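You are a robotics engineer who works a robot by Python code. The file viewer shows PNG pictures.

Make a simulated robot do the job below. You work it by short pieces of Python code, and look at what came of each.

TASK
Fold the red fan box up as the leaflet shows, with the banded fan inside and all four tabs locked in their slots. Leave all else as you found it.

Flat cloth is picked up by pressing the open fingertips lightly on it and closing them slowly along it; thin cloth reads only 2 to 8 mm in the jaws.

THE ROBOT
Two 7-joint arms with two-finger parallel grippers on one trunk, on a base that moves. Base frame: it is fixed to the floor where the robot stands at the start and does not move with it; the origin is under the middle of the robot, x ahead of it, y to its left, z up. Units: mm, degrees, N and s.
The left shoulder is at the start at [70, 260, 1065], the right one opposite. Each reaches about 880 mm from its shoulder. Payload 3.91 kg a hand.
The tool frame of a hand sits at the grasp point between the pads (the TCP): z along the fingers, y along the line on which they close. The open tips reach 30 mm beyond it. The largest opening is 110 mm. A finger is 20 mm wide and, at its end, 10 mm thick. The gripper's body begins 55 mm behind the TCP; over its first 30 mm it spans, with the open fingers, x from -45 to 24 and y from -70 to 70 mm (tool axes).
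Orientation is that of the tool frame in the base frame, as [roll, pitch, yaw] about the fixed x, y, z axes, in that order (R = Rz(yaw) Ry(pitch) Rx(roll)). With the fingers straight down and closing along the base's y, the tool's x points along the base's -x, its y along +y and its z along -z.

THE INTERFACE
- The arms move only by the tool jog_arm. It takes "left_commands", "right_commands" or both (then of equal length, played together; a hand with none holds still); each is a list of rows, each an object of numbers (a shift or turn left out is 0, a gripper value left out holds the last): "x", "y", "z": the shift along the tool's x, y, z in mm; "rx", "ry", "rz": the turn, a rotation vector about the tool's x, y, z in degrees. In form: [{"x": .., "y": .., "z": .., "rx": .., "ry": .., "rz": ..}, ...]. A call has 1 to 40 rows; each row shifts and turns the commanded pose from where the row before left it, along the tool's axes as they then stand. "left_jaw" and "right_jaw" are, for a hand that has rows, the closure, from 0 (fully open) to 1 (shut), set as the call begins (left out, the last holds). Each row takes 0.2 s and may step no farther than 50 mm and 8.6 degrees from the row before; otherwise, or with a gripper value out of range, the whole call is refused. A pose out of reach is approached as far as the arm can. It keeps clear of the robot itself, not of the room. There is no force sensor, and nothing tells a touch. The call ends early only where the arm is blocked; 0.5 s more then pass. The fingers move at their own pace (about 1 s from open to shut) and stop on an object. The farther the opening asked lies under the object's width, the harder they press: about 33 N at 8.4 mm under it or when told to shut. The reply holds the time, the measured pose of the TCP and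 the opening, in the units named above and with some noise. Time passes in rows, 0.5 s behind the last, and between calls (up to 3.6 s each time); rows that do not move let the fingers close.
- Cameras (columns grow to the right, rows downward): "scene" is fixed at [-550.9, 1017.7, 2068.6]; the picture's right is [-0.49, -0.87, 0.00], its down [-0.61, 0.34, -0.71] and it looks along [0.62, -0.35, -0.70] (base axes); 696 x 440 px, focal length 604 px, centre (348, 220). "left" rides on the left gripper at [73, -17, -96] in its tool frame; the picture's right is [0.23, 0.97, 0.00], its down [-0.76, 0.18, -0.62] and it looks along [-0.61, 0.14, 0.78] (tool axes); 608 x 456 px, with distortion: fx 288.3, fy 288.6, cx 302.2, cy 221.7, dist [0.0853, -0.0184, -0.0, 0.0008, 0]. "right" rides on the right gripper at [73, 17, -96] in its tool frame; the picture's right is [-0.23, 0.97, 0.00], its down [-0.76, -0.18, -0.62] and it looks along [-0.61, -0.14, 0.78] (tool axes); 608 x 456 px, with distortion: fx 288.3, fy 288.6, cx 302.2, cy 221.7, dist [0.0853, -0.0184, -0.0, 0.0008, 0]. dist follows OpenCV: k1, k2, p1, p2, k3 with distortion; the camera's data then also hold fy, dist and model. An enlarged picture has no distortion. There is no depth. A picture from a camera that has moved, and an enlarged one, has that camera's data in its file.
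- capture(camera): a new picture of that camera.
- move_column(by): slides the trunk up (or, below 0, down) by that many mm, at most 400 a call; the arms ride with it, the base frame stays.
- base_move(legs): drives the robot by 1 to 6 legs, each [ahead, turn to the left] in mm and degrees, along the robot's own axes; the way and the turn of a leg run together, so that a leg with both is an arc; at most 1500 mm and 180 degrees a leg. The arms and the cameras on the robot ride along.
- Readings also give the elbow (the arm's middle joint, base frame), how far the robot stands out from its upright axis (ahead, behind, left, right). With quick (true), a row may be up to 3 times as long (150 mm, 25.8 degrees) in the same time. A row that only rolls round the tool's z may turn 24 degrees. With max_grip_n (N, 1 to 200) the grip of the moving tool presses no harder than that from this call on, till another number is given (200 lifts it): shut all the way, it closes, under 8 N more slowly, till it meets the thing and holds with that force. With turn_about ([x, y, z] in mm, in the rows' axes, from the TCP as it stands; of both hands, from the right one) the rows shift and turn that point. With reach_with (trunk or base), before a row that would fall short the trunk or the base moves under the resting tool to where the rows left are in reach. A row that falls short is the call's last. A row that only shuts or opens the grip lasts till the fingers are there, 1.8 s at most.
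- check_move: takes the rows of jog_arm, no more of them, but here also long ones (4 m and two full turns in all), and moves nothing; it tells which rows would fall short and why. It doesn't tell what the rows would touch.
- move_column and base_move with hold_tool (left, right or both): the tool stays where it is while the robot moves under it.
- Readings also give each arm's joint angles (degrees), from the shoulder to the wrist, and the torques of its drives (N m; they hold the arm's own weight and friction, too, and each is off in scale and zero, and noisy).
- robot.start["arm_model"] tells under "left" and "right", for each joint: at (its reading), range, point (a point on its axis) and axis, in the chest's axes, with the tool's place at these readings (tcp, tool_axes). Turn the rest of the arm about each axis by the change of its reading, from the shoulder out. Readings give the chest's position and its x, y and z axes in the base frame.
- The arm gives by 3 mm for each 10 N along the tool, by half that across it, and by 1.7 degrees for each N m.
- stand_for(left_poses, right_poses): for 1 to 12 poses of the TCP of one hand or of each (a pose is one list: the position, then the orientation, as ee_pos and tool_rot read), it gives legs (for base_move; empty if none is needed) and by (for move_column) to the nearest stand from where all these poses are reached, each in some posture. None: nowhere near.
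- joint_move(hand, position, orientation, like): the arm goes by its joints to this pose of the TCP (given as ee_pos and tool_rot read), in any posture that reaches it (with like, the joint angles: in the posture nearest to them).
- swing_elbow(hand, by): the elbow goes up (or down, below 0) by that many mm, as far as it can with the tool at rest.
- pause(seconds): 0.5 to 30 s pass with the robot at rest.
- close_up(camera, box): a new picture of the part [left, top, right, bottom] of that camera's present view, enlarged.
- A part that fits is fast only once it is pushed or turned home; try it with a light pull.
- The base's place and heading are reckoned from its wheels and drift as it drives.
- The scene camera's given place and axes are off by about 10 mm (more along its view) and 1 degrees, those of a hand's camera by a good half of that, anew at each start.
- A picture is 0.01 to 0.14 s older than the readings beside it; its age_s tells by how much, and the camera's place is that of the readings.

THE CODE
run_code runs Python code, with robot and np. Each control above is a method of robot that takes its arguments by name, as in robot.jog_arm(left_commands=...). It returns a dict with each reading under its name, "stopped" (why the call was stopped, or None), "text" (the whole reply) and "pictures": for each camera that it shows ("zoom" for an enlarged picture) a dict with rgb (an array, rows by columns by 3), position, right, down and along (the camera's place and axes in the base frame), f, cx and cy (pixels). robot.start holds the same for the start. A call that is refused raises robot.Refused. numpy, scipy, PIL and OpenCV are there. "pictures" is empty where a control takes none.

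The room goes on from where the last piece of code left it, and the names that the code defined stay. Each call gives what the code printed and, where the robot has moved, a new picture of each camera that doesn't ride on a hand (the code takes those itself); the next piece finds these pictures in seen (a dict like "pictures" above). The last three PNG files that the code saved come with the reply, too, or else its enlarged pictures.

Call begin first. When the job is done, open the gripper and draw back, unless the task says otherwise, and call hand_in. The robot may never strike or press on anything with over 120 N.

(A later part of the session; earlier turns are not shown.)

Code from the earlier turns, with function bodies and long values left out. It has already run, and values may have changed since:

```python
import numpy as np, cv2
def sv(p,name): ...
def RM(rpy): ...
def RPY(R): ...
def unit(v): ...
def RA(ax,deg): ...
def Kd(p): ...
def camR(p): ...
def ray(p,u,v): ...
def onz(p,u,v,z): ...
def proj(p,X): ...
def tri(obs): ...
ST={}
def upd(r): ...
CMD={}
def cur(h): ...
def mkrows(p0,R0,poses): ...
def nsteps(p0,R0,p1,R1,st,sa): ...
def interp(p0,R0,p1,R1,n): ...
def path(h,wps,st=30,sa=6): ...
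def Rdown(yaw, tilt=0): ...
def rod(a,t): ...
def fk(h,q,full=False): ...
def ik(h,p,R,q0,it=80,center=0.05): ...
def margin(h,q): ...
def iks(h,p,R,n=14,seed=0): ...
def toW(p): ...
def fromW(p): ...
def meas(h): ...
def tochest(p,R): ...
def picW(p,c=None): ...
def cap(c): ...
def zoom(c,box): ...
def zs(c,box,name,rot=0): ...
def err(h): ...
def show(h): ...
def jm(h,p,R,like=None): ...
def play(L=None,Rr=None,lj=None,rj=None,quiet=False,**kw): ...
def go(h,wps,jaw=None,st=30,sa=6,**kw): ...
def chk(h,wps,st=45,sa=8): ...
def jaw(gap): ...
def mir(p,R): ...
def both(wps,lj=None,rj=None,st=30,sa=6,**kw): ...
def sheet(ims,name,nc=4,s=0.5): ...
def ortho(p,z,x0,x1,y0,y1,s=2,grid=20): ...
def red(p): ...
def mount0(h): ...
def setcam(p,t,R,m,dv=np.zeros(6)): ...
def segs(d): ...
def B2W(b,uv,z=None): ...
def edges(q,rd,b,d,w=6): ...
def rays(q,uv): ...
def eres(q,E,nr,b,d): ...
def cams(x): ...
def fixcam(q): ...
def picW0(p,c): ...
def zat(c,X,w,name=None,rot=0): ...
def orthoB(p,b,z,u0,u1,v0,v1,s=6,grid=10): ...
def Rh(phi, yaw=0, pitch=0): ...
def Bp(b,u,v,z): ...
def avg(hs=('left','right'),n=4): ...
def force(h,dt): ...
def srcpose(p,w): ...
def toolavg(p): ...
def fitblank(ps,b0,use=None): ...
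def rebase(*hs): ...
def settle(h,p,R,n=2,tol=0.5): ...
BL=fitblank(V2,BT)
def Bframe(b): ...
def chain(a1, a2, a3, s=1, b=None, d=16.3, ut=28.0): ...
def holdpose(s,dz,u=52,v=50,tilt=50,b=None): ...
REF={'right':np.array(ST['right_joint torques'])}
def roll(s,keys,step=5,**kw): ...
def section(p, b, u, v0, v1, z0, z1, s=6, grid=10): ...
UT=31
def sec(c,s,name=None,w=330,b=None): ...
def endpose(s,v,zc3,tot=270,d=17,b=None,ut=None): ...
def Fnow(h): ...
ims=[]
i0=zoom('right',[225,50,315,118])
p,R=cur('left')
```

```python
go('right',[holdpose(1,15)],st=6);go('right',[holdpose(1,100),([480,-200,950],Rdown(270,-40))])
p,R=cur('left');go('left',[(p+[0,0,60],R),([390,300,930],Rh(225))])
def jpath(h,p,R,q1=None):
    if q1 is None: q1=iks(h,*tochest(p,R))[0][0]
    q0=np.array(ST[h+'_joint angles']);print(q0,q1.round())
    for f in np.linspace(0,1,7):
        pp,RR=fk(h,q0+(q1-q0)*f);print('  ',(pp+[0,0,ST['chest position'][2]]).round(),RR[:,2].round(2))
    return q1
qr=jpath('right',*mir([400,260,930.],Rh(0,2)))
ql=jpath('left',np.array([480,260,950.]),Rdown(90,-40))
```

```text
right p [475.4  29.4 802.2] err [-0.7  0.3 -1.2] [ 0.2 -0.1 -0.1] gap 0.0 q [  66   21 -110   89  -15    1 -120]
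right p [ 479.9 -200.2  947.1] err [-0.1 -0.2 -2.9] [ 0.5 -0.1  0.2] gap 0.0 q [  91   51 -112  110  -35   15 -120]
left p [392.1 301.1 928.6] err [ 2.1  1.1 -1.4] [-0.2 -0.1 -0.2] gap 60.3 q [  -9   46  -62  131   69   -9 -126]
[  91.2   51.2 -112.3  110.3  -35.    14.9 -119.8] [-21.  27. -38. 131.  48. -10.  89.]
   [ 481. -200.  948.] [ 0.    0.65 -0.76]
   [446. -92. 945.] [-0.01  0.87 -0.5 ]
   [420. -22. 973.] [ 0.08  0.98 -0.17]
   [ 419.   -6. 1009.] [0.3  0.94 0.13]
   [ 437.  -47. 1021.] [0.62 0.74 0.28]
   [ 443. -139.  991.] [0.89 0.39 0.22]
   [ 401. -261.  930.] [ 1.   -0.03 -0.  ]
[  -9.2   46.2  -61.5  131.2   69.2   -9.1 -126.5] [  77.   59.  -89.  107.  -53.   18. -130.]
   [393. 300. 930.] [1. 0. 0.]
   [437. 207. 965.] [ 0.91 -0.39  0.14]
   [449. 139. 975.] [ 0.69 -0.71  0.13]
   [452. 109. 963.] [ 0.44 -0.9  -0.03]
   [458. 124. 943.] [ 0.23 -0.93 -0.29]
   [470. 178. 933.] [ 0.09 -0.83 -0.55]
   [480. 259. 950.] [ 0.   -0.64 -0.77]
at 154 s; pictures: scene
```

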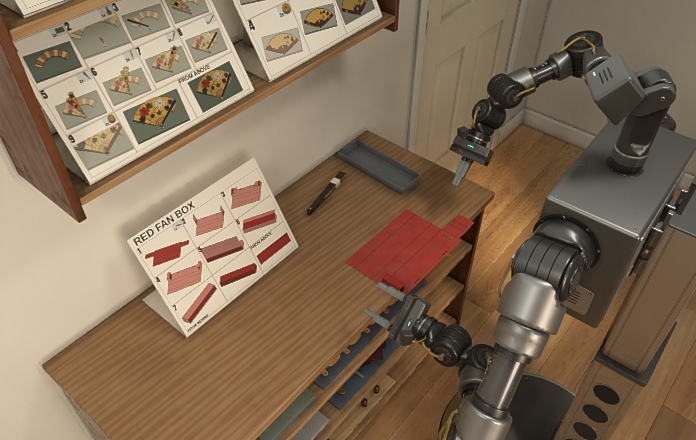

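```python
jm('right',*mir([400,-(-260),930.],Rh(0,2)),like=qr)
jm('left',np.array([480,260,950.]),Rdown(90,-40),like=ql)
go('left',[([475,100,920],Rdown(90,-50)),holdpose(-1,90,v=70)],jaw=1);upd(robot.pause(seconds=0.5))
p=cap('left');sv(p,'a.png')
b=fitblank([p],BL)
z=zat('left',Bp(BL,40,-160,761.5),330);sv(orthoB(z,b,761.5,-10,90,-250,-60,s=5),'b.png')
```

```text
right p [ 400.  -259.6  930.8] err [-0.   0.4  0.8] [ 0.2 -0.   0.1] gap 0.0 q [-22  27 -36 131  46 -10  89]
left p [479.6 261.4 949.2] err [-0.4  1.4 -0.8] [ 0.1 -0.1 -0.1] gap 60.3 q [  75   59  -86  107  -54   18 -131]
left p [474.2 -58.6 877.6] err [ 1.5 -0.9 -0.8] [ 0.   0.3 -0.1] gap 0.0 q [  63   20  -87   94  -39   -2 -122]
fit [424.98  -0.56  -2.57 761.5 ] rms 0.13 33
at 165 s; pictures: scene, a.png, b.png
```

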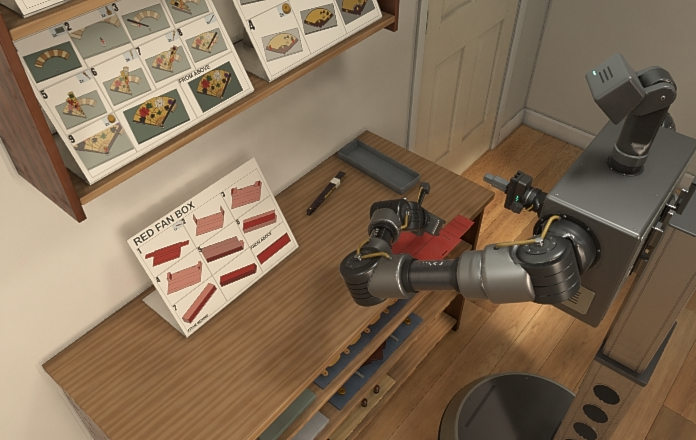

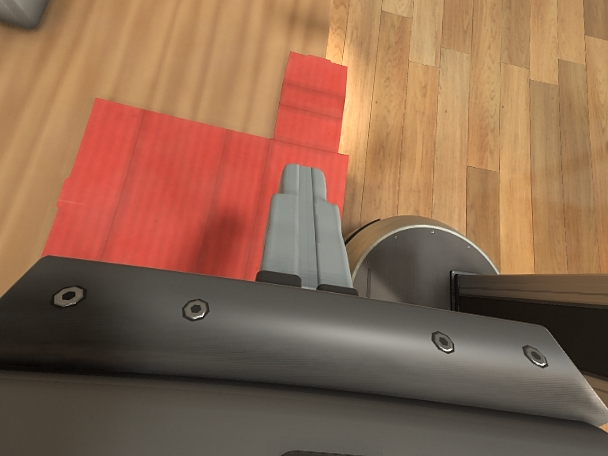

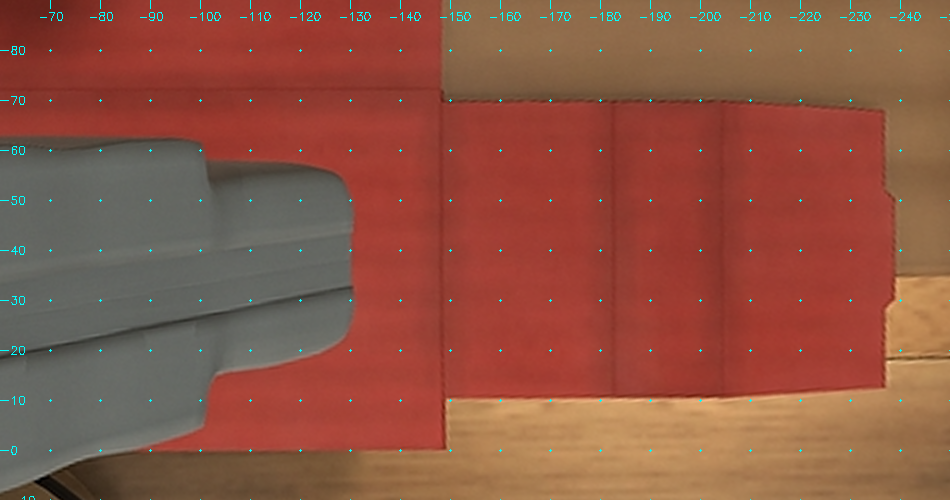

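```python
BL=b+[0,-1,0,0]
go('left',[holdpose(-1,8)],st=15);settle('left',*holdpose(-1,6))
REF['left']=np.array(ST['left_joint torques'])
for dz in (2,0,-2,-3,-4):
    go('left',[holdpose(-1,dz)],st=2,quiet=True)
    F=Fnow('left');print(dz,err('left')[0].round(1),F.round(1))
    if F[2]>11:break
pre=chain(0,0,0,s=-1,ut=-25)
go('right',[(pre[0]+[0,0,60],pre[1]),pre],jaw=jaw(30),st=20)
chk('right',[chain(*k,s=-1) for k in [(0,0,0),(90,15,5),(90,90,5),(87,76,107)]],sa=8.5)
z=zat('left',Bp(BL,40,-125,761.5),200)
sv(orthoB(z,BL,761.5,-10,90,-180,-80,s=6),'b.png');sv(cap('right'),'a.png')
```

```text
left p [476.7 -36.8 796.3] err [ 1.3  0.5 -0.1] [-0.2  0.1  0.4] gap 0.0 q [  56   20  -90   84  -33    3 -133]
left settled [-1.5  2.   1.1]
2 [ 0.3 -3.  -1.9] [-0.6  1.6  1.4]
0 [ 0.5 -3.3 -0. ] [-0.2  2.4  6.4]
-2 [ 0.1 -3.3  1.7] [-0.7  2.8 10.8]
-3 [-0.5 -5.   3.4] [ 0.   1.9 12.8]
right p [ 359.8 -217.4  761.9] err [-0.4  1.1  1.4] [-0.2 -0.1  0.1] gap 30.0 q [-23  16 -39  96  46  17 103]
34 every row is in reach
at 172 s; pictures: scene, b.png, a.png
```

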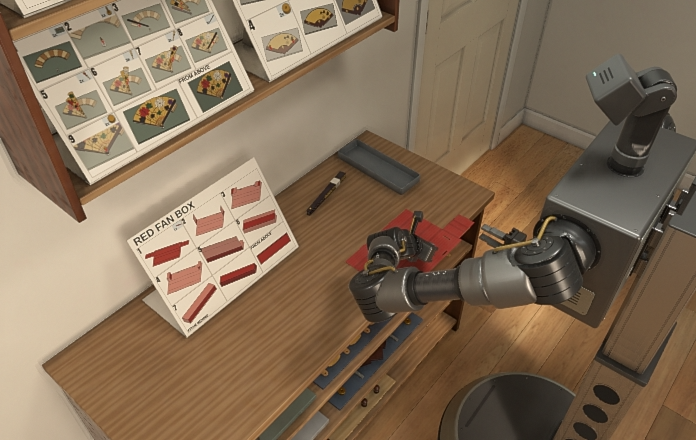

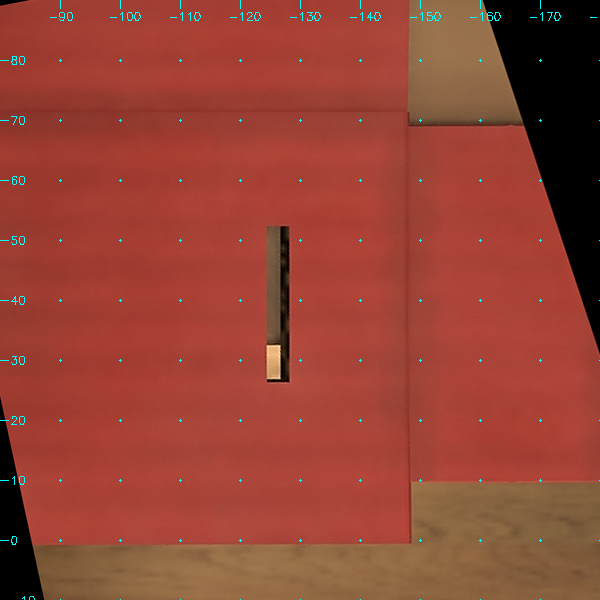

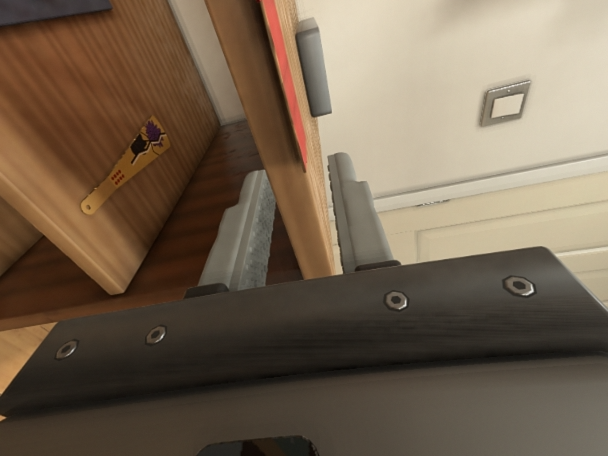

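```python
BL=BL+[-0.5,-0.9,0,0];UT=29
settle('right',*chain(0,0,0,s=-1,ut=-5))
go('right',[chain(0,0,0,s=-1,ut=23)],st=8);settle('right',*chain(0,0,0,s=-1,ut=UT))
p,R=chain(0,0,0,s=-1,ut=UT)
go('right',[(p+[0,0,.7],R)],quiet=True)
play(rj=1);upd(robot.pause(seconds=1));show('right')
play(Rr=roll(-1,[(0,0,0),(4,12,2),(45,20,5),(90,17,4)],step=4,ut=UT));i0=sec('right',-1)
play(Rr=roll(-1,[(90,17,4),(130,15,4)],ut=UT));i1=sec('right',-1)
play(Rr=roll(-1,[(130,15,4),(90,70,4),(70,120,3)],ut=UT));i2=sec('right',-1)
sv(np.hstack([i0,i1,i2]),'a.png');sv(cap('left'),'b.png')
```

```text
right settled [ 0.8  0.6 -0.8]
right p [ 408.2 -222.9  760.7] err [ 0.6 -1.4  0.2] [-0.1  0.4  0.2] gap 30.0 q [-17  16 -38  93  45  13 104]
right settled [-1.2  0.1 -1.2]
right p [ 413.9 -222.3  761.9] err [ 0.3 -0.5  0.7] [-0.2  0.2  0.2] gap 0.8 q [-16  15 -38  93  44  12 104]
right p [ 413.9 -222.3  761.9] err [ 0.3 -0.5  0.7] [-0.1  0.1  0.1] gap 0.8 q [-16  15 -38  93  44  13 104]
right p [ 418.4 -137.3  832.9] err [1.  0.1 2.2] [ 0.1  0.3 -0.1] gap 0.8 q [ -9  13 -57 104  60   1 -19]
right p [421.3 -95.5 809.4] err [2.  0.4 1.9] [-0.1  0.3 -0.2] gap 0.8 q [ -5   8 -62  94  65   3 -54]
right p [ 419.4 -121.7  786.5] err [1.3 2.  1.6] [-0.1  0.2 -0.2] gap 0.8 q [ -4  12 -64  90  68   3 -91]
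at 193 s; pictures: scene, a.png, b.png
```

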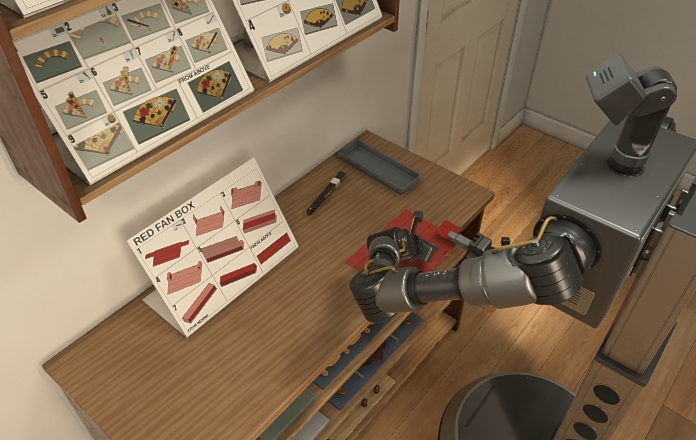

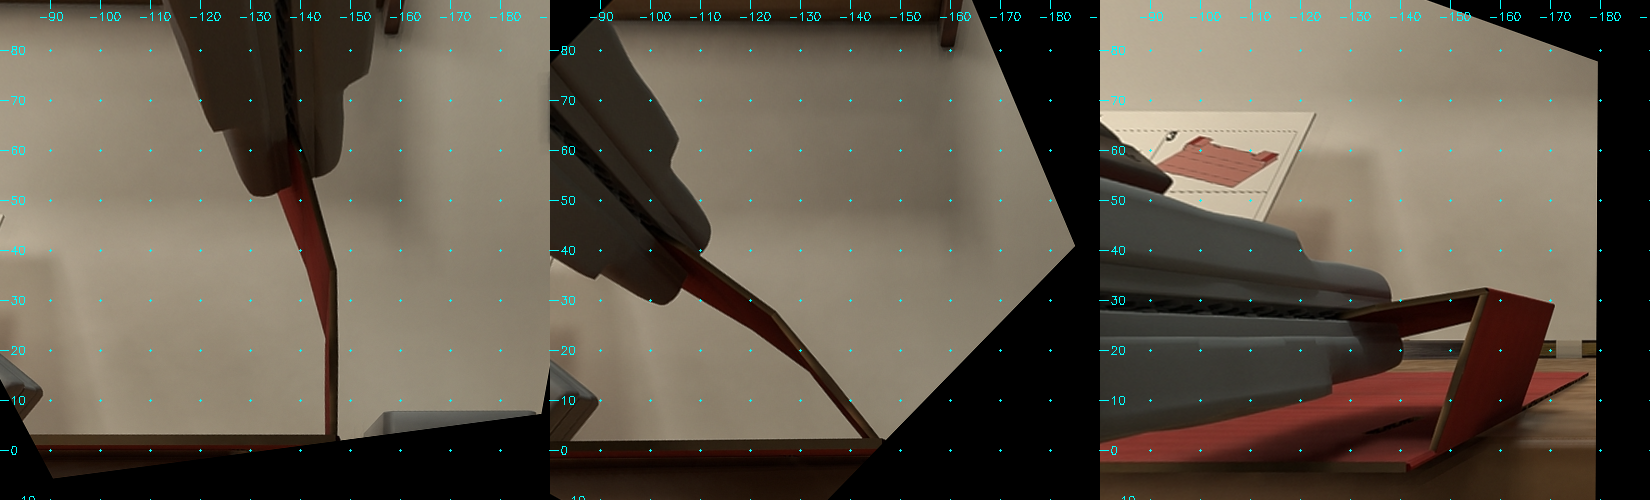

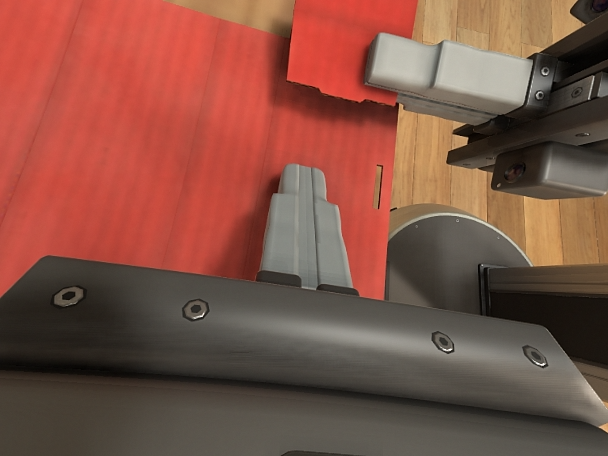

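```python
play(Rr=roll(-1,[(70,120,3),(85,78,20),(87,76,107)],ut=UT))
go('right',[endpose(-1,125.2,38.5,d=16.3)],st=3);upd(robot.pause(seconds=0.5))
sec('right',-1,'a.png');zat('left',Bp(BL,40,-125,765),150,'b.png')
```

```text
right p [ 419.  -129.1  785.9] err [1.2 1.4 1.4] [-0. -0. -0.] gap 0.8 q [  -2   13  -68   90   71    2 -166]
right p [ 419.5 -128.2  783.1] err [ 1.6 -0.7  0.4] [-0.  0. -0.] gap 0.8 q [  -2   13  -68   89   70    2 -166]
at 199 s; pictures: scene, a.png, b.png
```

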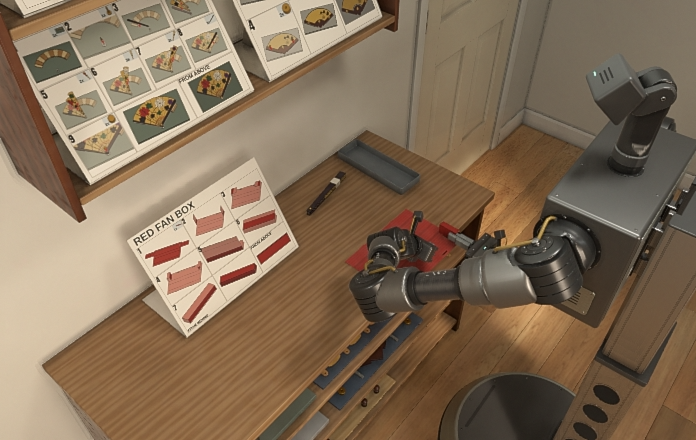

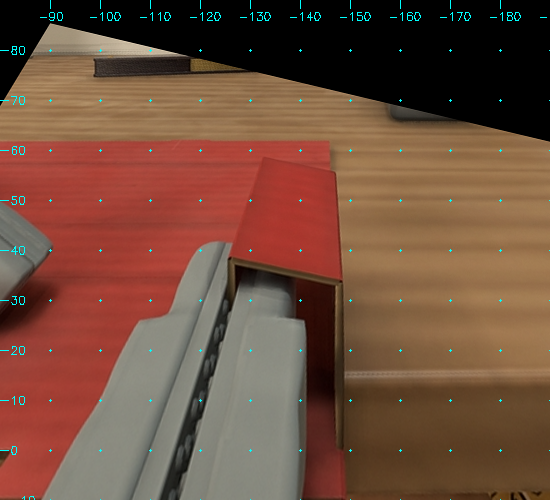

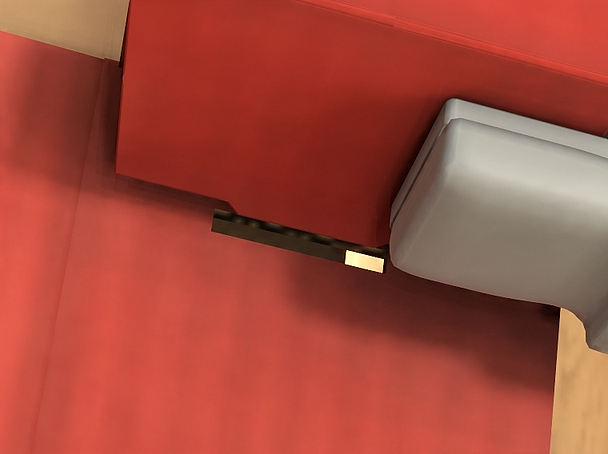

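```python
REF['right']=np.array(ST['right_joint torques'])
ims=[]
for zc in (37,35.5,34,33,32,31,30):
    go('right',[endpose(-1,124.0,zc,d=16.3)],quiet=True);F=Fnow('right');print(zc,meas('right')[0].round(1),err('right')[0].round(1),F.round(1))
    ims.append(zat('left',Bp(BL,45,-125,762),90))
    if F[2]>6:break
sheet(ims,'a.png',nc=3,s=0.7);sec('right',-1,'b.png')
```

```text
37 [ 419.5 -125.8  782.8] [1.6 0.5 1.6] [-2.3  0.6  0.8]
35.5 [ 419.9 -126.   780.8] [1.9 0.3 1.1] [-3.   0.3  1.2]
34 [ 419.6 -124.5  780.1] [1.7 1.7 1.9] [-3.7 -0.1  4.9]
33 [ 419.6 -124.5  780.1] [1.7 1.7 2.9] [0.  0.4 6.4]
at 201 s; pictures: scene, a.png, b.png
```

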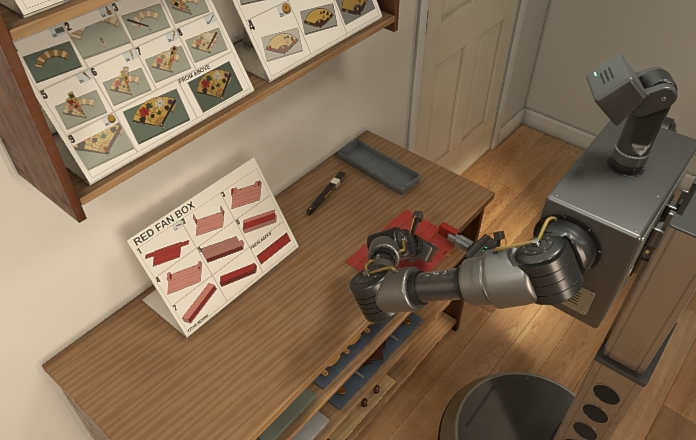

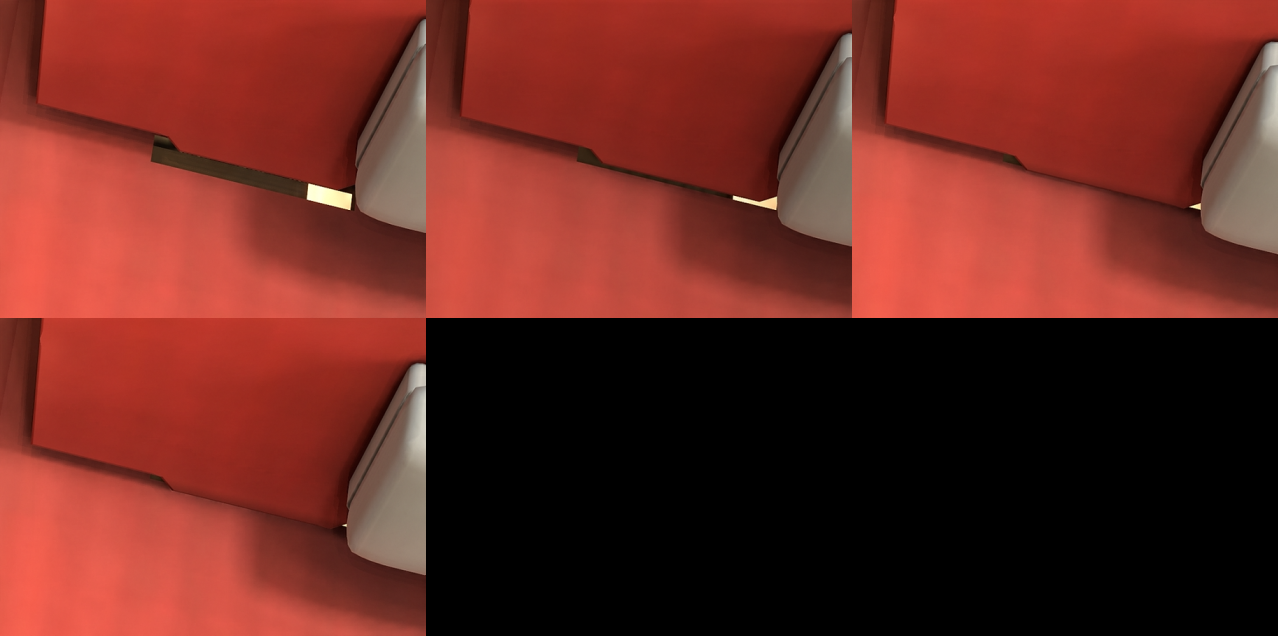

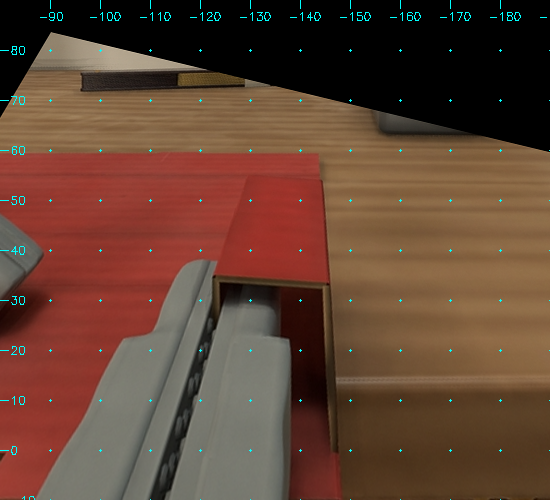

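```python
ims=[]
for v,zc in ((124.3,35.3),(125.4,35),(125.4,34),(125.4,33),(125.4,32),(125.4,31),(125.4,30)):
    go('right',[endpose(-1,v,zc,d=16.3)],quiet=True);F=Fnow('right');print(v,zc,meas('right')[0].round(1),err('right')[0].round(1),F.round(1))
    ims.append(zat('left',Bp(BL,45,-125,762),90))
    if F[2]>6:break
sheet(ims,'a.png',nc=3,s=0.7);sec('right',-1,'b.png')
```

```text
124.3 35.3 [ 419.6 -124.5  780.3] [1.7 2.  0.8] [-0.4  3.5  0.4]
125.4 35 [ 419.6 -126.2  781.1] [1.7 1.5 1.9] [-2.4  3.5  2.1]
125.4 34 [ 419.4 -125.2  779.4] [1.5 2.5 1.2] [-0.6  4.6  1.6]
125.4 33 [ 419.3 -127.1  778.3] [1.4 0.6 1.1] [-0.1  2.4  4.3]
125.4 32 [ 419.3 -127.1  778.3] [1.4 0.6 2.1] [-0.8  1.9  7.2]
at 203 s; pictures: scene, a.png, b.png
```

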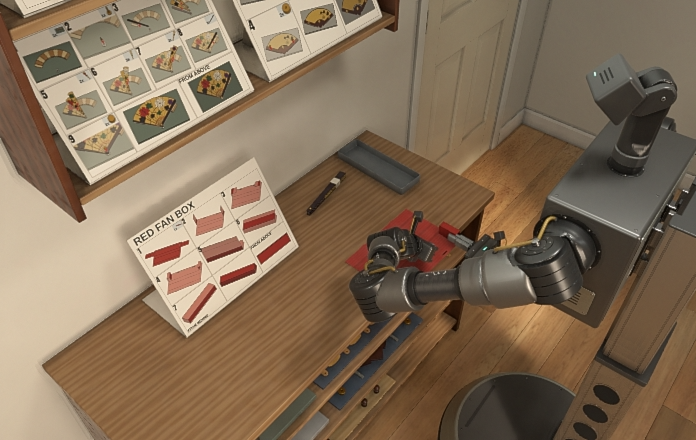

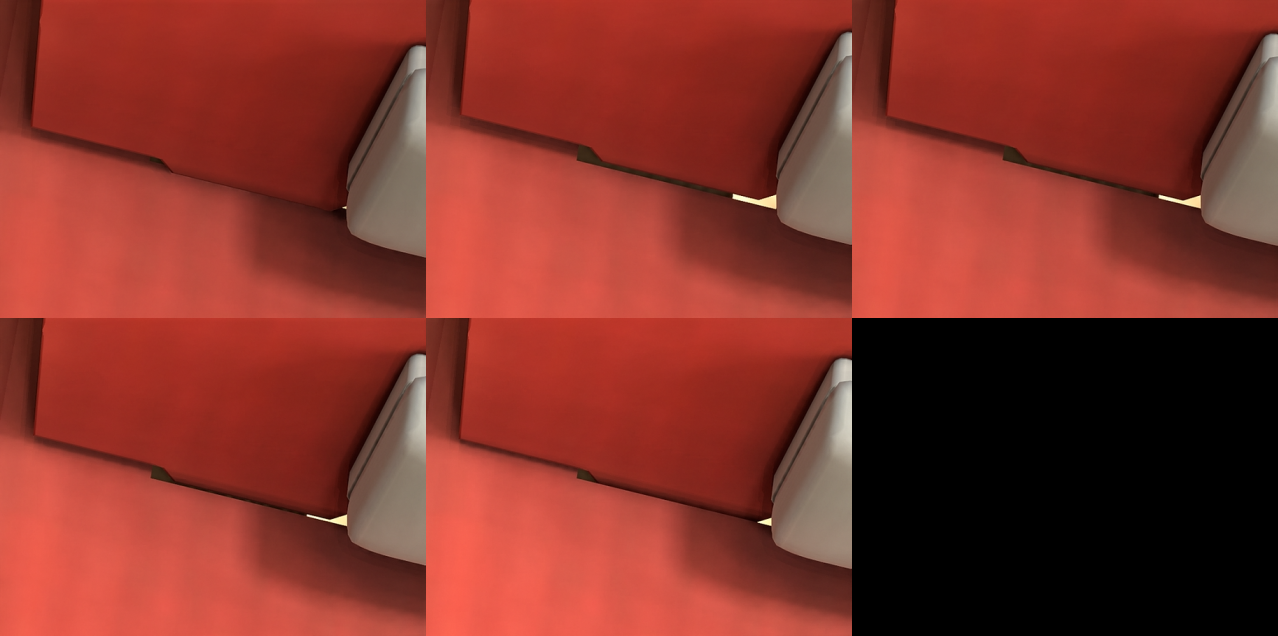

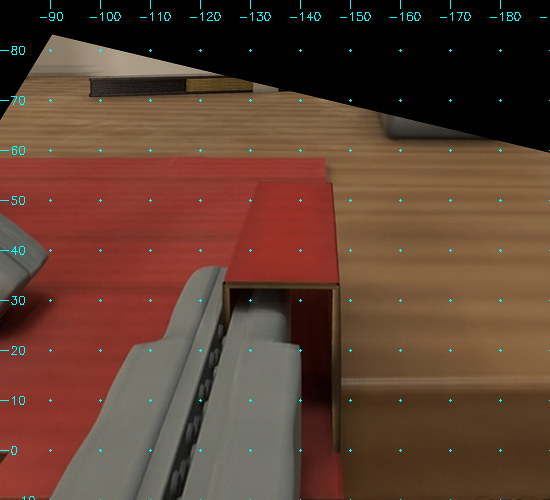

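```python
upd(robot.pause(seconds=0.5));i0=zat('left',Bp(BL,45,-125,762),90)
play(rj=jaw(8));upd(robot.pause(seconds=1))
p,R=cur('right');go('right',[(p+[0,0,1.5],R)],quiet=True);p,R=cur('right')
go('right',[(p-R[:,2]*45,R)],st=6);upd(robot.pause(seconds=1))
sheet([i0,zat('left',Bp(BL,45,-125,762),90)],'a.png',nc=2,s=1)
play(rj=jaw(60));sec('right',-1,'b.png');zat('right',Bp(BL,25,-135,775),130,'c.png')
```

```text
right p [ 418.8 -127.7  777.8] err [0.9 0.  1.6] [ 0.1  0.3 -0. ] gap 7.6 q [  -2   13  -67   88   70    2 -165]
right p [ 374.4 -123.7  778.6] err [1.5 1.9 0.9] [ 0.1  0.3 -0.1] gap 7.6 q [  -9   12  -66   91   70    7 -168]
right p [ 374.7 -124.2  779.5] err [1.8 1.5 1.8] [ 0.1  0.2 -0. ] gap 59.6 q [  -9   12  -66   92   70    7 -168]
at 210 s; pictures: scene, a.png, b.png, c.png
```

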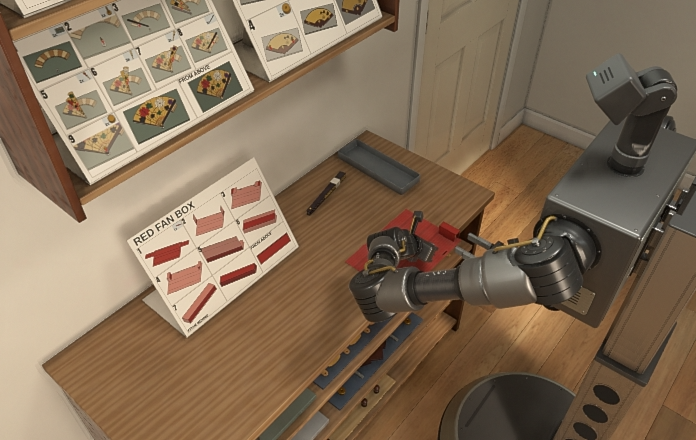

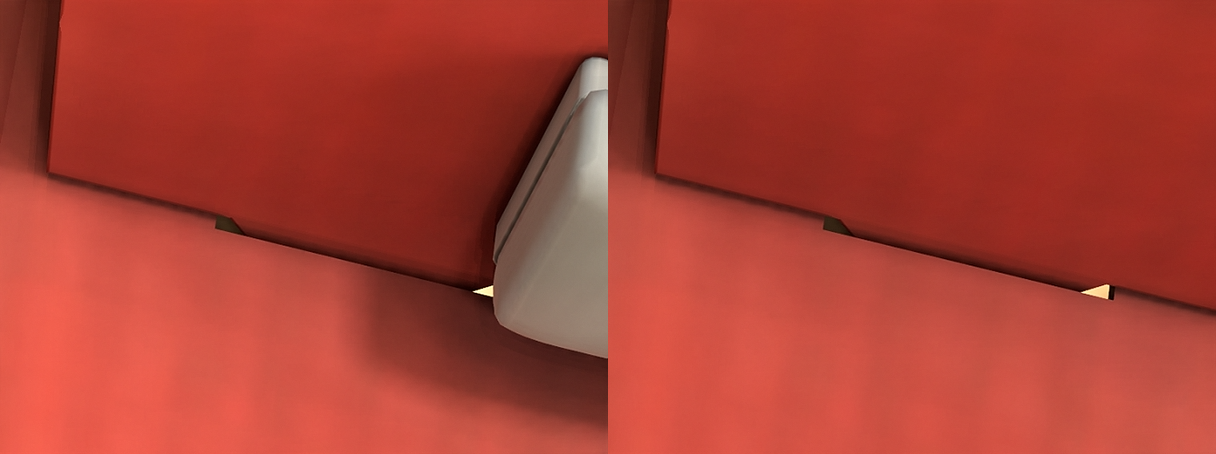

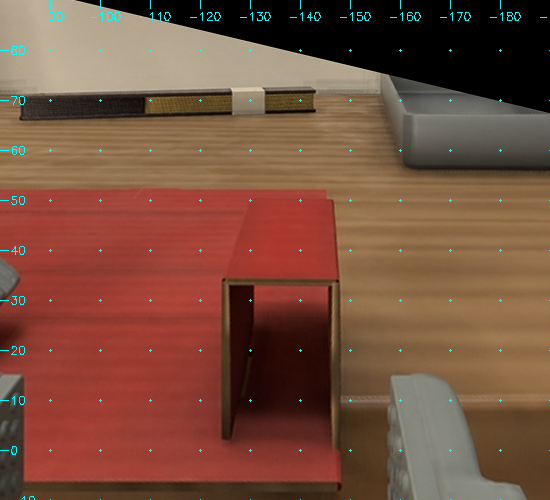

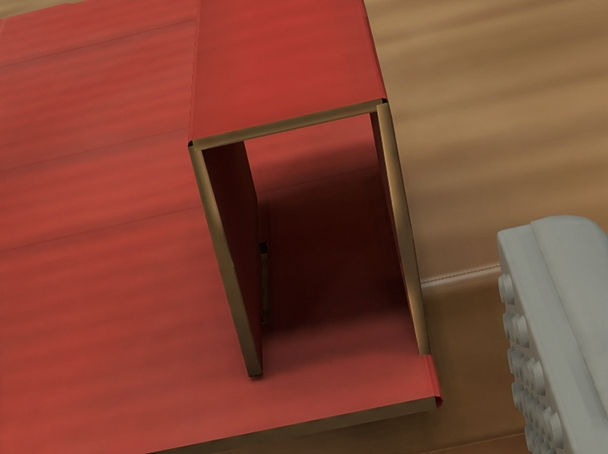

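```python
go('left',[holdpose(-1,15)],st=6);go('left',[holdpose(-1,110)])
p,R=cur('right');go('right',[(p+[-25,-80,60],mir(p,Rh(200))[1])])
chk('left',[([560,60,930],Rdown(135,-45)),([640,60,920],Rdown(170,-48))])
go('left',[([560,60,930],Rdown(135,-45)),([640,60,920],Rdown(170,-48))],jaw=0);upd(robot.pause(seconds=.5))
f1=cap('left');sv(f1,'a.png')
```

```text
left p [474.8 -41.2 801.7] err [-0.2 -3.  -1.7] [ 0.2 -0.   0.1] gap 0.0 q [  57   20  -90   85  -33    1 -132]
left p [474.4 -41.8 897.3] err [-0.5 -3.6 -1.1] [ 0.3 -0.   0.1] gap 0.0 q [  64   23  -86   98  -41   -2 -120]
right p [ 350.1 -206.2  840. ] err [ 2.2 -0.5  2.3] [0.4 0.4 0.1] gap 59.6 q [ -17   27  -59  114   63    5 -104]
11 every row is in reach
left p [638.   57.9 919.7] err [-2.  -2.1 -0.3] [ 0.2 -0.1  0.2] gap 110.1 q [ 64  18 -78  93 -51 -62 -59]
at 219 s; pictures: scene, a.png
```

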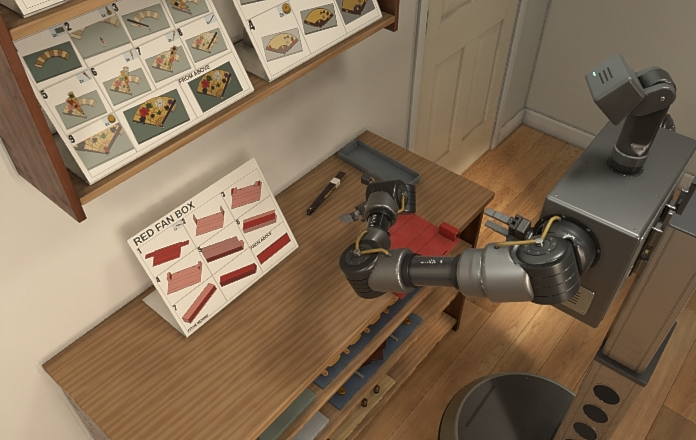

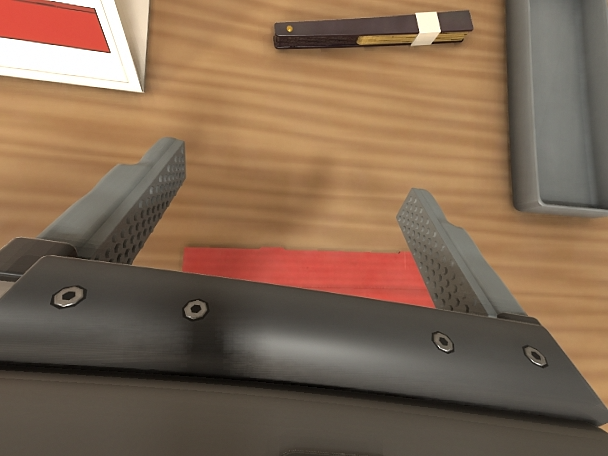

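```python
fz1=zs('left',[255,0,495,180],'a.png')
go('left',[([690,-20,880],Rdown(180,-55))]);upd(robot.pause(seconds=.5))
f2=cap('left');sv(f2,'b.png')
fz2=zat('left',onz(f1,375,35,770),380,'c.png')
print(onz(f1,275,48,759.5),onz(f1,463,40,759.5))
```

```text
left p [689.5 -22.2 878.2] err [-0.5 -2.2 -1.8] [0.1 0.2 0.2] gap 110.1 q [ 66   1 -93  67 -26 -64 -64]
[846.59  54.36 759.5 ] [ 875.97 -165.29  759.5 ]
at 221 s; pictures: scene, a.png, b.png, c.png
```

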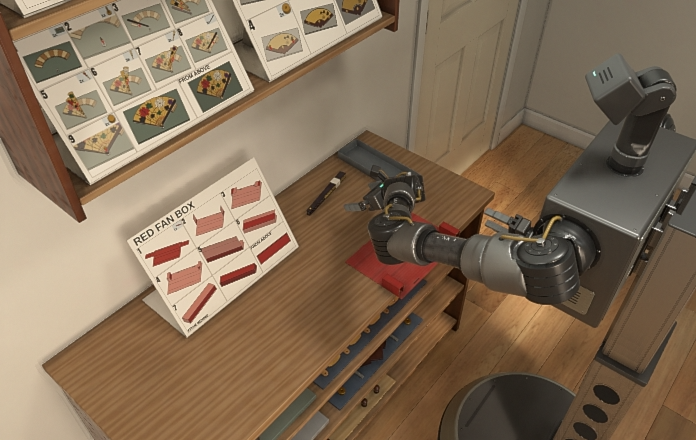

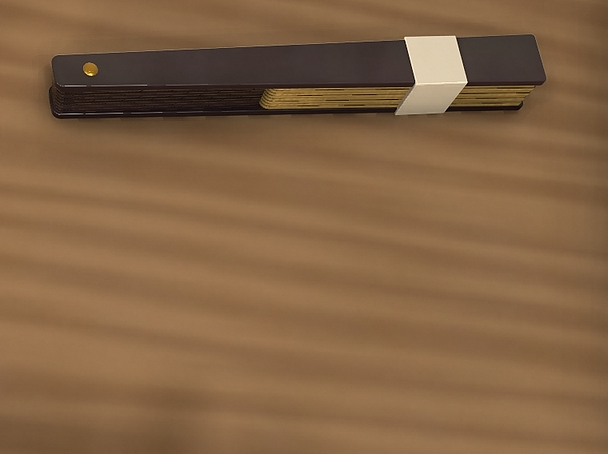

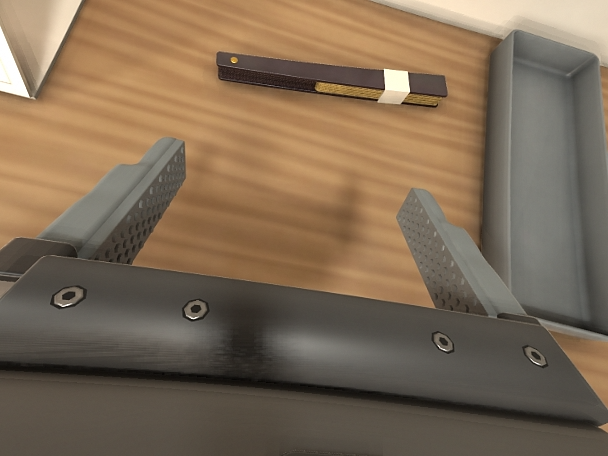

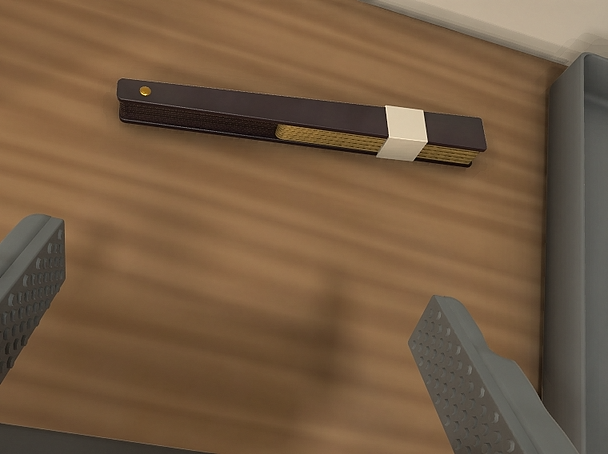

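```python
print('rivet',tri([(fz1,90,69),(fz2,145,91)]))
print('band top far L',tri([(fz1,404,37),(fz2,385,106)]),'near L',tri([(fz1,415,84),(fz2,389,137)]),'near R',tri([(fz1,467,83),(fz2,427,141)]),'bottom L',tri([(fz1,395,115),(fz2,376,157)]))
zt=781
for uv in ((117,80),(119,98),(484,118),(487,151)): print(onz(fz2,*uv,zt))
print('wall',onz(f2,380,3,759.5),onz(f2,495,40,759.5),'leaf',onz(f2,33,99,759.5),'tray',onz(f2,485,270,759.5),onz(f2,490,80,759.5))
ps=picW(robot.capture(camera='scene')['pictures']['scene'],'scene')
# shelf: front lower edge, assumed parallel to the table edge
for xs in (750,780,810,850):
    out=[]
    for uv in ((82,221),(396,28)):
        o,d=ray(ps,*uv);n=np.array([1,-0.0333,0]);t=(xs-o@n)/(d@n);out.append((o+t*d).round())
    print(xs,out)
print(ST['stands out'],ST['chest position'])
```

```text
rivet (array([856.22,  40.79, 775.69]), [0.2, 0.2])
band top far L (array([889.48, -98.16, 774.65]), [0.2, 0.2]) near L (array([ 868.35, -102.29,  773.29]), [0.4, 0.4]) near R (array([ 868.24, -124.61,  777.24]), [0.6, 0.6]) bottom L (array([ 865.27, -100.9 ,  758.35]), [0.4, 0.4])
[854.2   54.95 781.  ]
[843.15  51.62 781.  ]
[ 893.37 -160.34  781.  ]
[ 869.06 -161.91  781.  ]
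wall [991.7  -94.67 759.5 ] [ 982.41 -235.29  759.5 ] leaf [785.43 179.62 759.5 ] tray [ 711.23 -211.11  759.5 ] [ 924.87 -227.28  759.5 ]
750 [array([ 774.,  730., 1303.]), array([ 743., -221., 1305.])]
780 [array([ 804.,  719., 1277.]), array([ 771., -265., 1279.])]
810 [array([ 834.,  708., 1250.]), array([ 800., -309., 1253.])]
850 [array([ 873.,  693., 1215.]), array([ 838., -367., 1217.])]
[720.0, 284.0, 323.0, 485.0] [-66.4, 85.2, 1245.7]
at 221 s; pictures: none, as the robot has not moved
```

```python
zt=775.3
C=np.array([onz(fz2,*uv,zt) for uv in ((117,80),(119,98),(484,118),(487,151))]);print(C)
fa,fb=C[:2].mean(0),C[2:].mean(0);print(fa,fb,np.linalg.norm(fb-fa));fyaw=np.degrees(np.arctan2(fb[0]-fa[0],fa[1]-fb[1]));fg=fa+(fb-fa)*0.55;print(fyaw,fg)
for fwd,turn,cz in((70,-45,1245),(70,-45,1170),(90,-35,1170),(60,-50,1170)):
    Rc=RA([0,0,1],turn)
    for z in(792,860):
        o=iks('left',Rc.T@(np.array([fg[0]-fwd,fg[1],z-cz])),Rc.T@Rdown(90+fyaw),n=6)
        print(fwd,turn,cz,z,[(a[0].round().astype(int).tolist(),round(a[1]),(Rc@a[2]+[fwd,0,cz]).round().tolist()) for a in o[:2]])
```

```text
[[ 859.57   56.58  775.3 ]
 [ 848.23   53.16  775.3 ]
 [ 899.79 -164.44  775.3 ]
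 [ 874.83 -166.06  775.3 ]]
[853.9   54.87 775.3 ] [ 887.31 -165.25  775.3 ] 222.64758808139322
8.63047334994737 [872.27 -66.2  775.3 ]
70 -45 1245 792 [([50, 15, 16, 35, 42, -85, 80], 30, [589.0, 1.0, 1033.0]), ([43, 18, 18, 46, 1, -92, 117], 23, [579.0, 36.0, 1004.0])]
70 -45 1245 860 [([84, 35, -118, 36, -66, 22, -119], 18, [669.0, 45.0, 1198.0]), ([83, 16, 118, 33, 70, 18, 0], 14, [645.0, -21.0, 1190.0])]
70 -45 1170 792 [([85, 36, -118, 38, -67, 21, -119], 17, [670.0, 47.0, 1128.0]), ([84, 16, 118, 34, 70, 18, -1], 14, [644.0, -25.0, 1121.0])]
70 -45 1170 860 [([95, 13, 120, 47, 69, 24, -10], 15, [637.0, -46.0, 1184.0]), ([94, 39, -120, 46, -72, 22, -117], 12, [676.0, 65.0, 1178.0])]
90 -35 1170 792 [([55, 8, -1, 40, 43, -97, 85], 18, [592.0, 28.0, 982.0]), ([85, 16, -137, 27, -58, 39, -112], 10, [644.0, 30.0, 1118.0])]
90 -35 1170 860 [([93, 19, -131, 34, -68, 34, -115], 16, [654.0, 45.0, 1170.0]), ([93, 6, 128, 33, 69, 33, -1], 15, [640.0, 11.0, 1167.0])]
60 -50 1170 792 [([84, 45, -112, 42, -69, 17, -121], 15, [677.0, 53.0, 1129.0]), ([85, 20, 116, 40, 70, 15, -5], 14, [644.0, -50.0, 1126.0])]
60 -50 1170 860 [([96, 18, 119, 52, 68, 23, -14], 16, [638.0, -66.0, 1190.0]), ([95, 47, -118, 50, -73, 18, -117], 11, [681.0, 69.0, 1179.0])]
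at 221 s; pictures: none, as the robot has not moved
```

```python
go('left',[([520,120,930],Rdown(135,-30))])
go('right',[([350,-230,900],mir([0,0,0],Rh(90))[1])]);upd(robot.pause(seconds=.5))
s1=cap('right');sv(s1,'a.png')
zs('scene',[0,0,420,265],'b.png')
```

```text
left p [518.6 117.4 929.7] err [-1.4 -2.6 -0.3] [ 0.  -0.3  0.4] gap 110.1 q [ 70  33 -77 114 -70 -31 -66]
right p [ 351.8 -228.3  899.6] err [ 1.8  1.7 -0.4] [0.  0.3 0.1] gap 59.6 q [-22  30 -52 129  58  -1  -2]
at 228 s; pictures: scene, a.png, b.png
```

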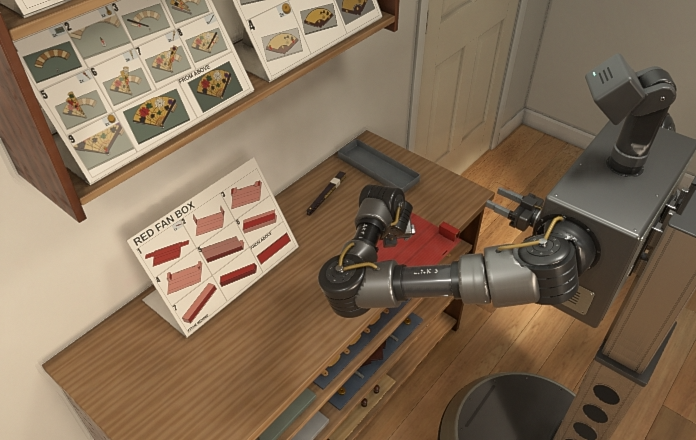

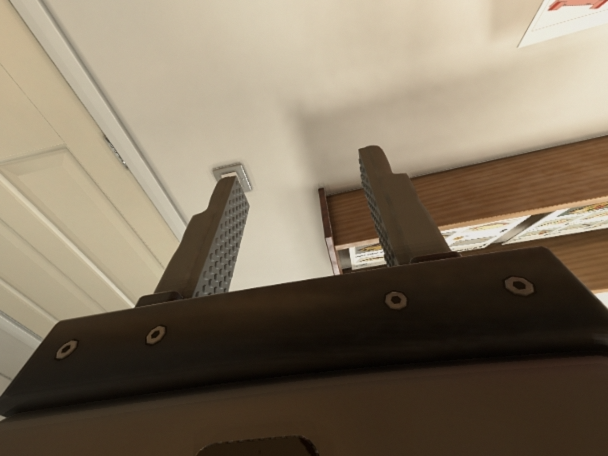

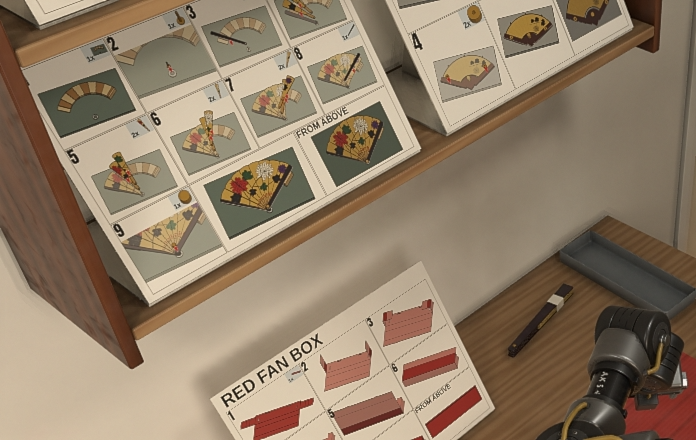

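```python
o,d=ray(s1,450,168);n=np.array([1,-0.0333,0]);B=o+d*(992-o@n)/(d@n);print('back edge',B)
print('front edge',onz(s1,470,221,B[2]))
print(tri([(s1,328,237),(ps,396,28)]))
```

```text
back edge [ 995.38  101.59 1307.82]
front edge [ 767.86   57.85 1307.82]
(array([ 766.33, -255.95, 1283.42]), [0.9, 0.9])
at 228 s; pictures: none, as the robot has not moved
```

```python
go('left',[([500,150,960],Rdown(135,0))]);go('right',[([350,-260,930],mir([0,0,0],Rh(180))[1])])
upd(robot.move_column(by=-75,hold_tool='both'));CMD.clear();show('left');show('right')
r=upd(robot.base_move(legs=[[70,0],[0,-45]]));CMD.clear();print(r['text']);show('left');show('right')
rebase('left','right')
chk('left',[([700,-66,920],Rdown(90+fyaw)),([fg[0],fg[1],860],Rdown(90+fyaw)),([fg[0],fg[1],792],Rdown(90+fyaw))])
```

```text
left p [497.8 145.7 959.2] err [-2.2 -4.3 -0.8] [-0.1 -0.1  0.6] gap 110.1 q [  95   21 -102  103  -79    2  -52]
right p [ 353.5 -259.6  931.8] err [3.5 0.4 1.8] [0.1 0.3 0. ] gap 59.6 q [-22  36 -51 135  60  -5 -92]
left p [498.4 145.9 959.1] err [0. 0. 0.] [0. 0. 0.] gap 110.1 q [  98   21 -100  105  -81    6  -51]
right p [ 353.5 -259.7  932.2] err [0. 0. 0.] [0. 0. 0.] gap 59.6 q [-22  35 -51 143  60  -9 -99]
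time_s: 237.2
left_ee_pos: [514.3, 47.0, 958.1]
left_tool_rot: [179.9, -0.1, -67.8]
left_finger_gap: 110.1
left_joint angles: [98.3, 21.2, -100.1, 104.8, -81.0, 5.6, -51.1]
left_joint torques: [24.08, 0.56, 5.39, -0.92, 0.25, 0.14, -0.22]
left_elbow: [536.9, 279.7, 1258.7]
right_ee_pos: [218.2, -268.9, 930.7]
right_tool_rot: [-90.2, 0.1, -113.4]
right_finger_gap: 59.6
right_joint angles: [-21.9, 35.3, -50.7, 142.6, 59.9, -8.9, -98.7]
right_joint torques: [-0.97, 5.83, 1.78, 8.74, -0.5, 1.52, 0.03]
right_elbow: [-217.1, -297.3, 903.1]
trunk travel left (down, up): [-720.0, 220.0]
robot x, y, heading: [-0.9, 111.2, -23.3]
stands out: [590.0, 284.0, 432.0, 539.0]
chest position: [-1.8, 111.1, 1210.9]
chest axes: [[0.9175, -0.3976, -0.0002], [0.3976, 0.9175, 0.0], [0.0002, -0.0001, 1.0]]
left p [ 519.6 -260.3  958.1] err [0. 0. 0.] [0. 0. 0.] gap 110.1 q [  98   21 -100  105  -81    6  -51]
right p [ 123.6 -435.4  930.7] err [0. 0. 0.] [0. 0. 0.] gap 59.6 q [-22  35 -51 143  60  -9 -99]
13 every row is in reach
at 237 s; pictures: scene
```

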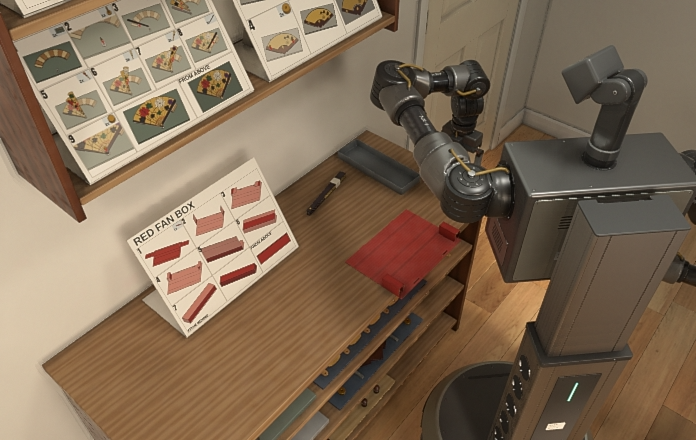

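```python
go('left',[([700,-66,900],Rdown(90+fyaw)),([fg[0],fg[1]-10,850],Rdown(90+fyaw))],jaw=jaw(70),st=25);upd(robot.pause(seconds=.5))
print(toW(ST['left_elbow']))
f3=cap('left');sv(f3,'a.png');sv(ortho(f3,775.3,820,920,-190,80,s=4,grid=10),'b.png')
```

```text
left p [871.7 -78.2 848.2] err [-0.5 -2.  -1.8] [ 0.2 -0.2 -0.2] gap 70.1 q [  91   38 -128   46  -62   26 -110]
[ 677.98   47.57 1196.  ]
at 242 s; pictures: scene, a.png, b.png
```

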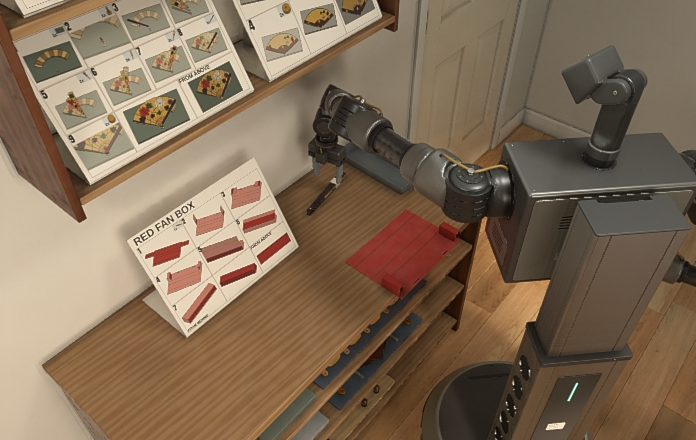

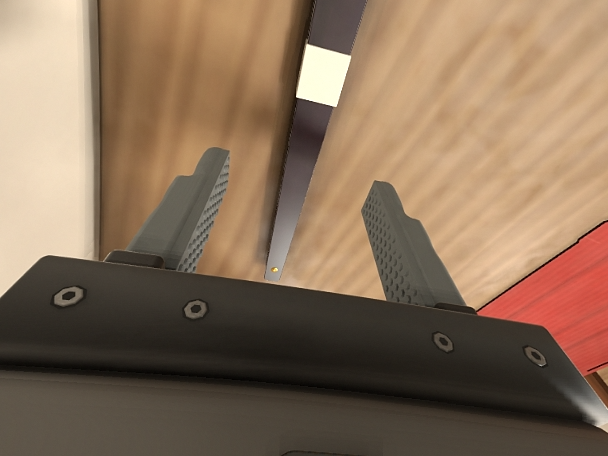

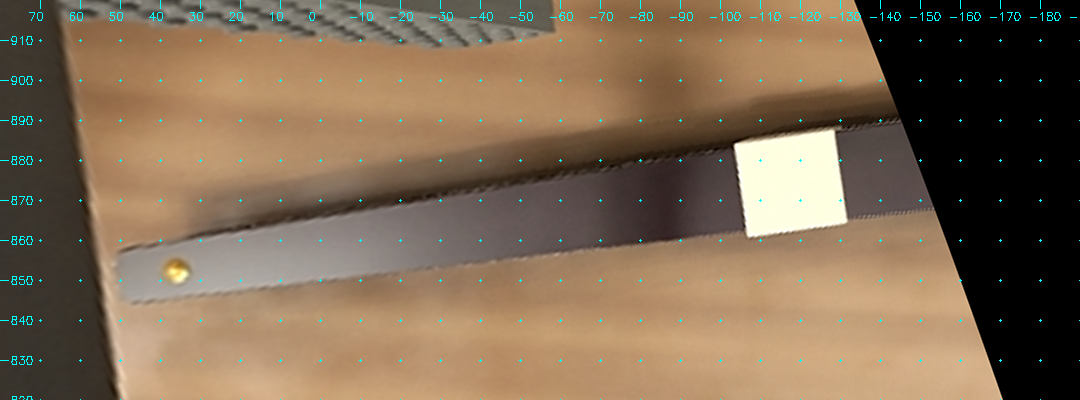

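```python
Rg=Rdown(98.0)
go('left',[([868.5,-71,815],Rg)],jaw=jaw(55),st=12);settle('left',np.array([868.5,-71,810]),Rg)
REF['left']=np.array(ST['left_joint torques'])
go('left',[([868.5,-71,793],Rg)],st=5);print(Fnow('left'))
play(lj=1,max_grip_n=12);upd(robot.pause(seconds=1));show('left')
sv(cap('left'),'a.png');ZG=meas('left')[0][2]
go('left',[([868.5,-71,812],Rg)],st=4);upd(robot.pause(seconds=.5));sv(cap('left'),'b.png')
```

```text
left p [865.7 -71.8 814.3] err [-2.8 -0.8 -0.7] [ 0.1 -0.1 -0.1] gap 54.7 q [  87   38 -128   45  -58   24 -110]
left settled [ 0.7 -0.9  1.7]
left p [869.  -71.  792.9] err [ 0.5 -0.  -0.1] [ 0.1 -0.1 -0. ] gap 54.7 q [  84   36 -128   41  -56   26 -111]
[ 0.4  -1.14 -1.26]
left p [869.4 -70.9 793.2] err [0.9 0.1 0.2] [ 0.2 -0.1  0.1] gap 19.1 q [  84   36 -128   40  -56   27 -111]
left p [869.4 -70.9 793.2] err [0.9 0.1 0.2] [ 0.2 -0.1  0.1] gap 19.1 q [  84   36 -128   40  -56   27 -111]
left p [869.8 -70.8 812.6] err [1.3 0.2 0.6] [ 0.1 -0.2  0.1] gap 19.1 q [  86   37 -128   44  -58   25 -111]
at 252 s; pictures: scene, a.png, b.png
```

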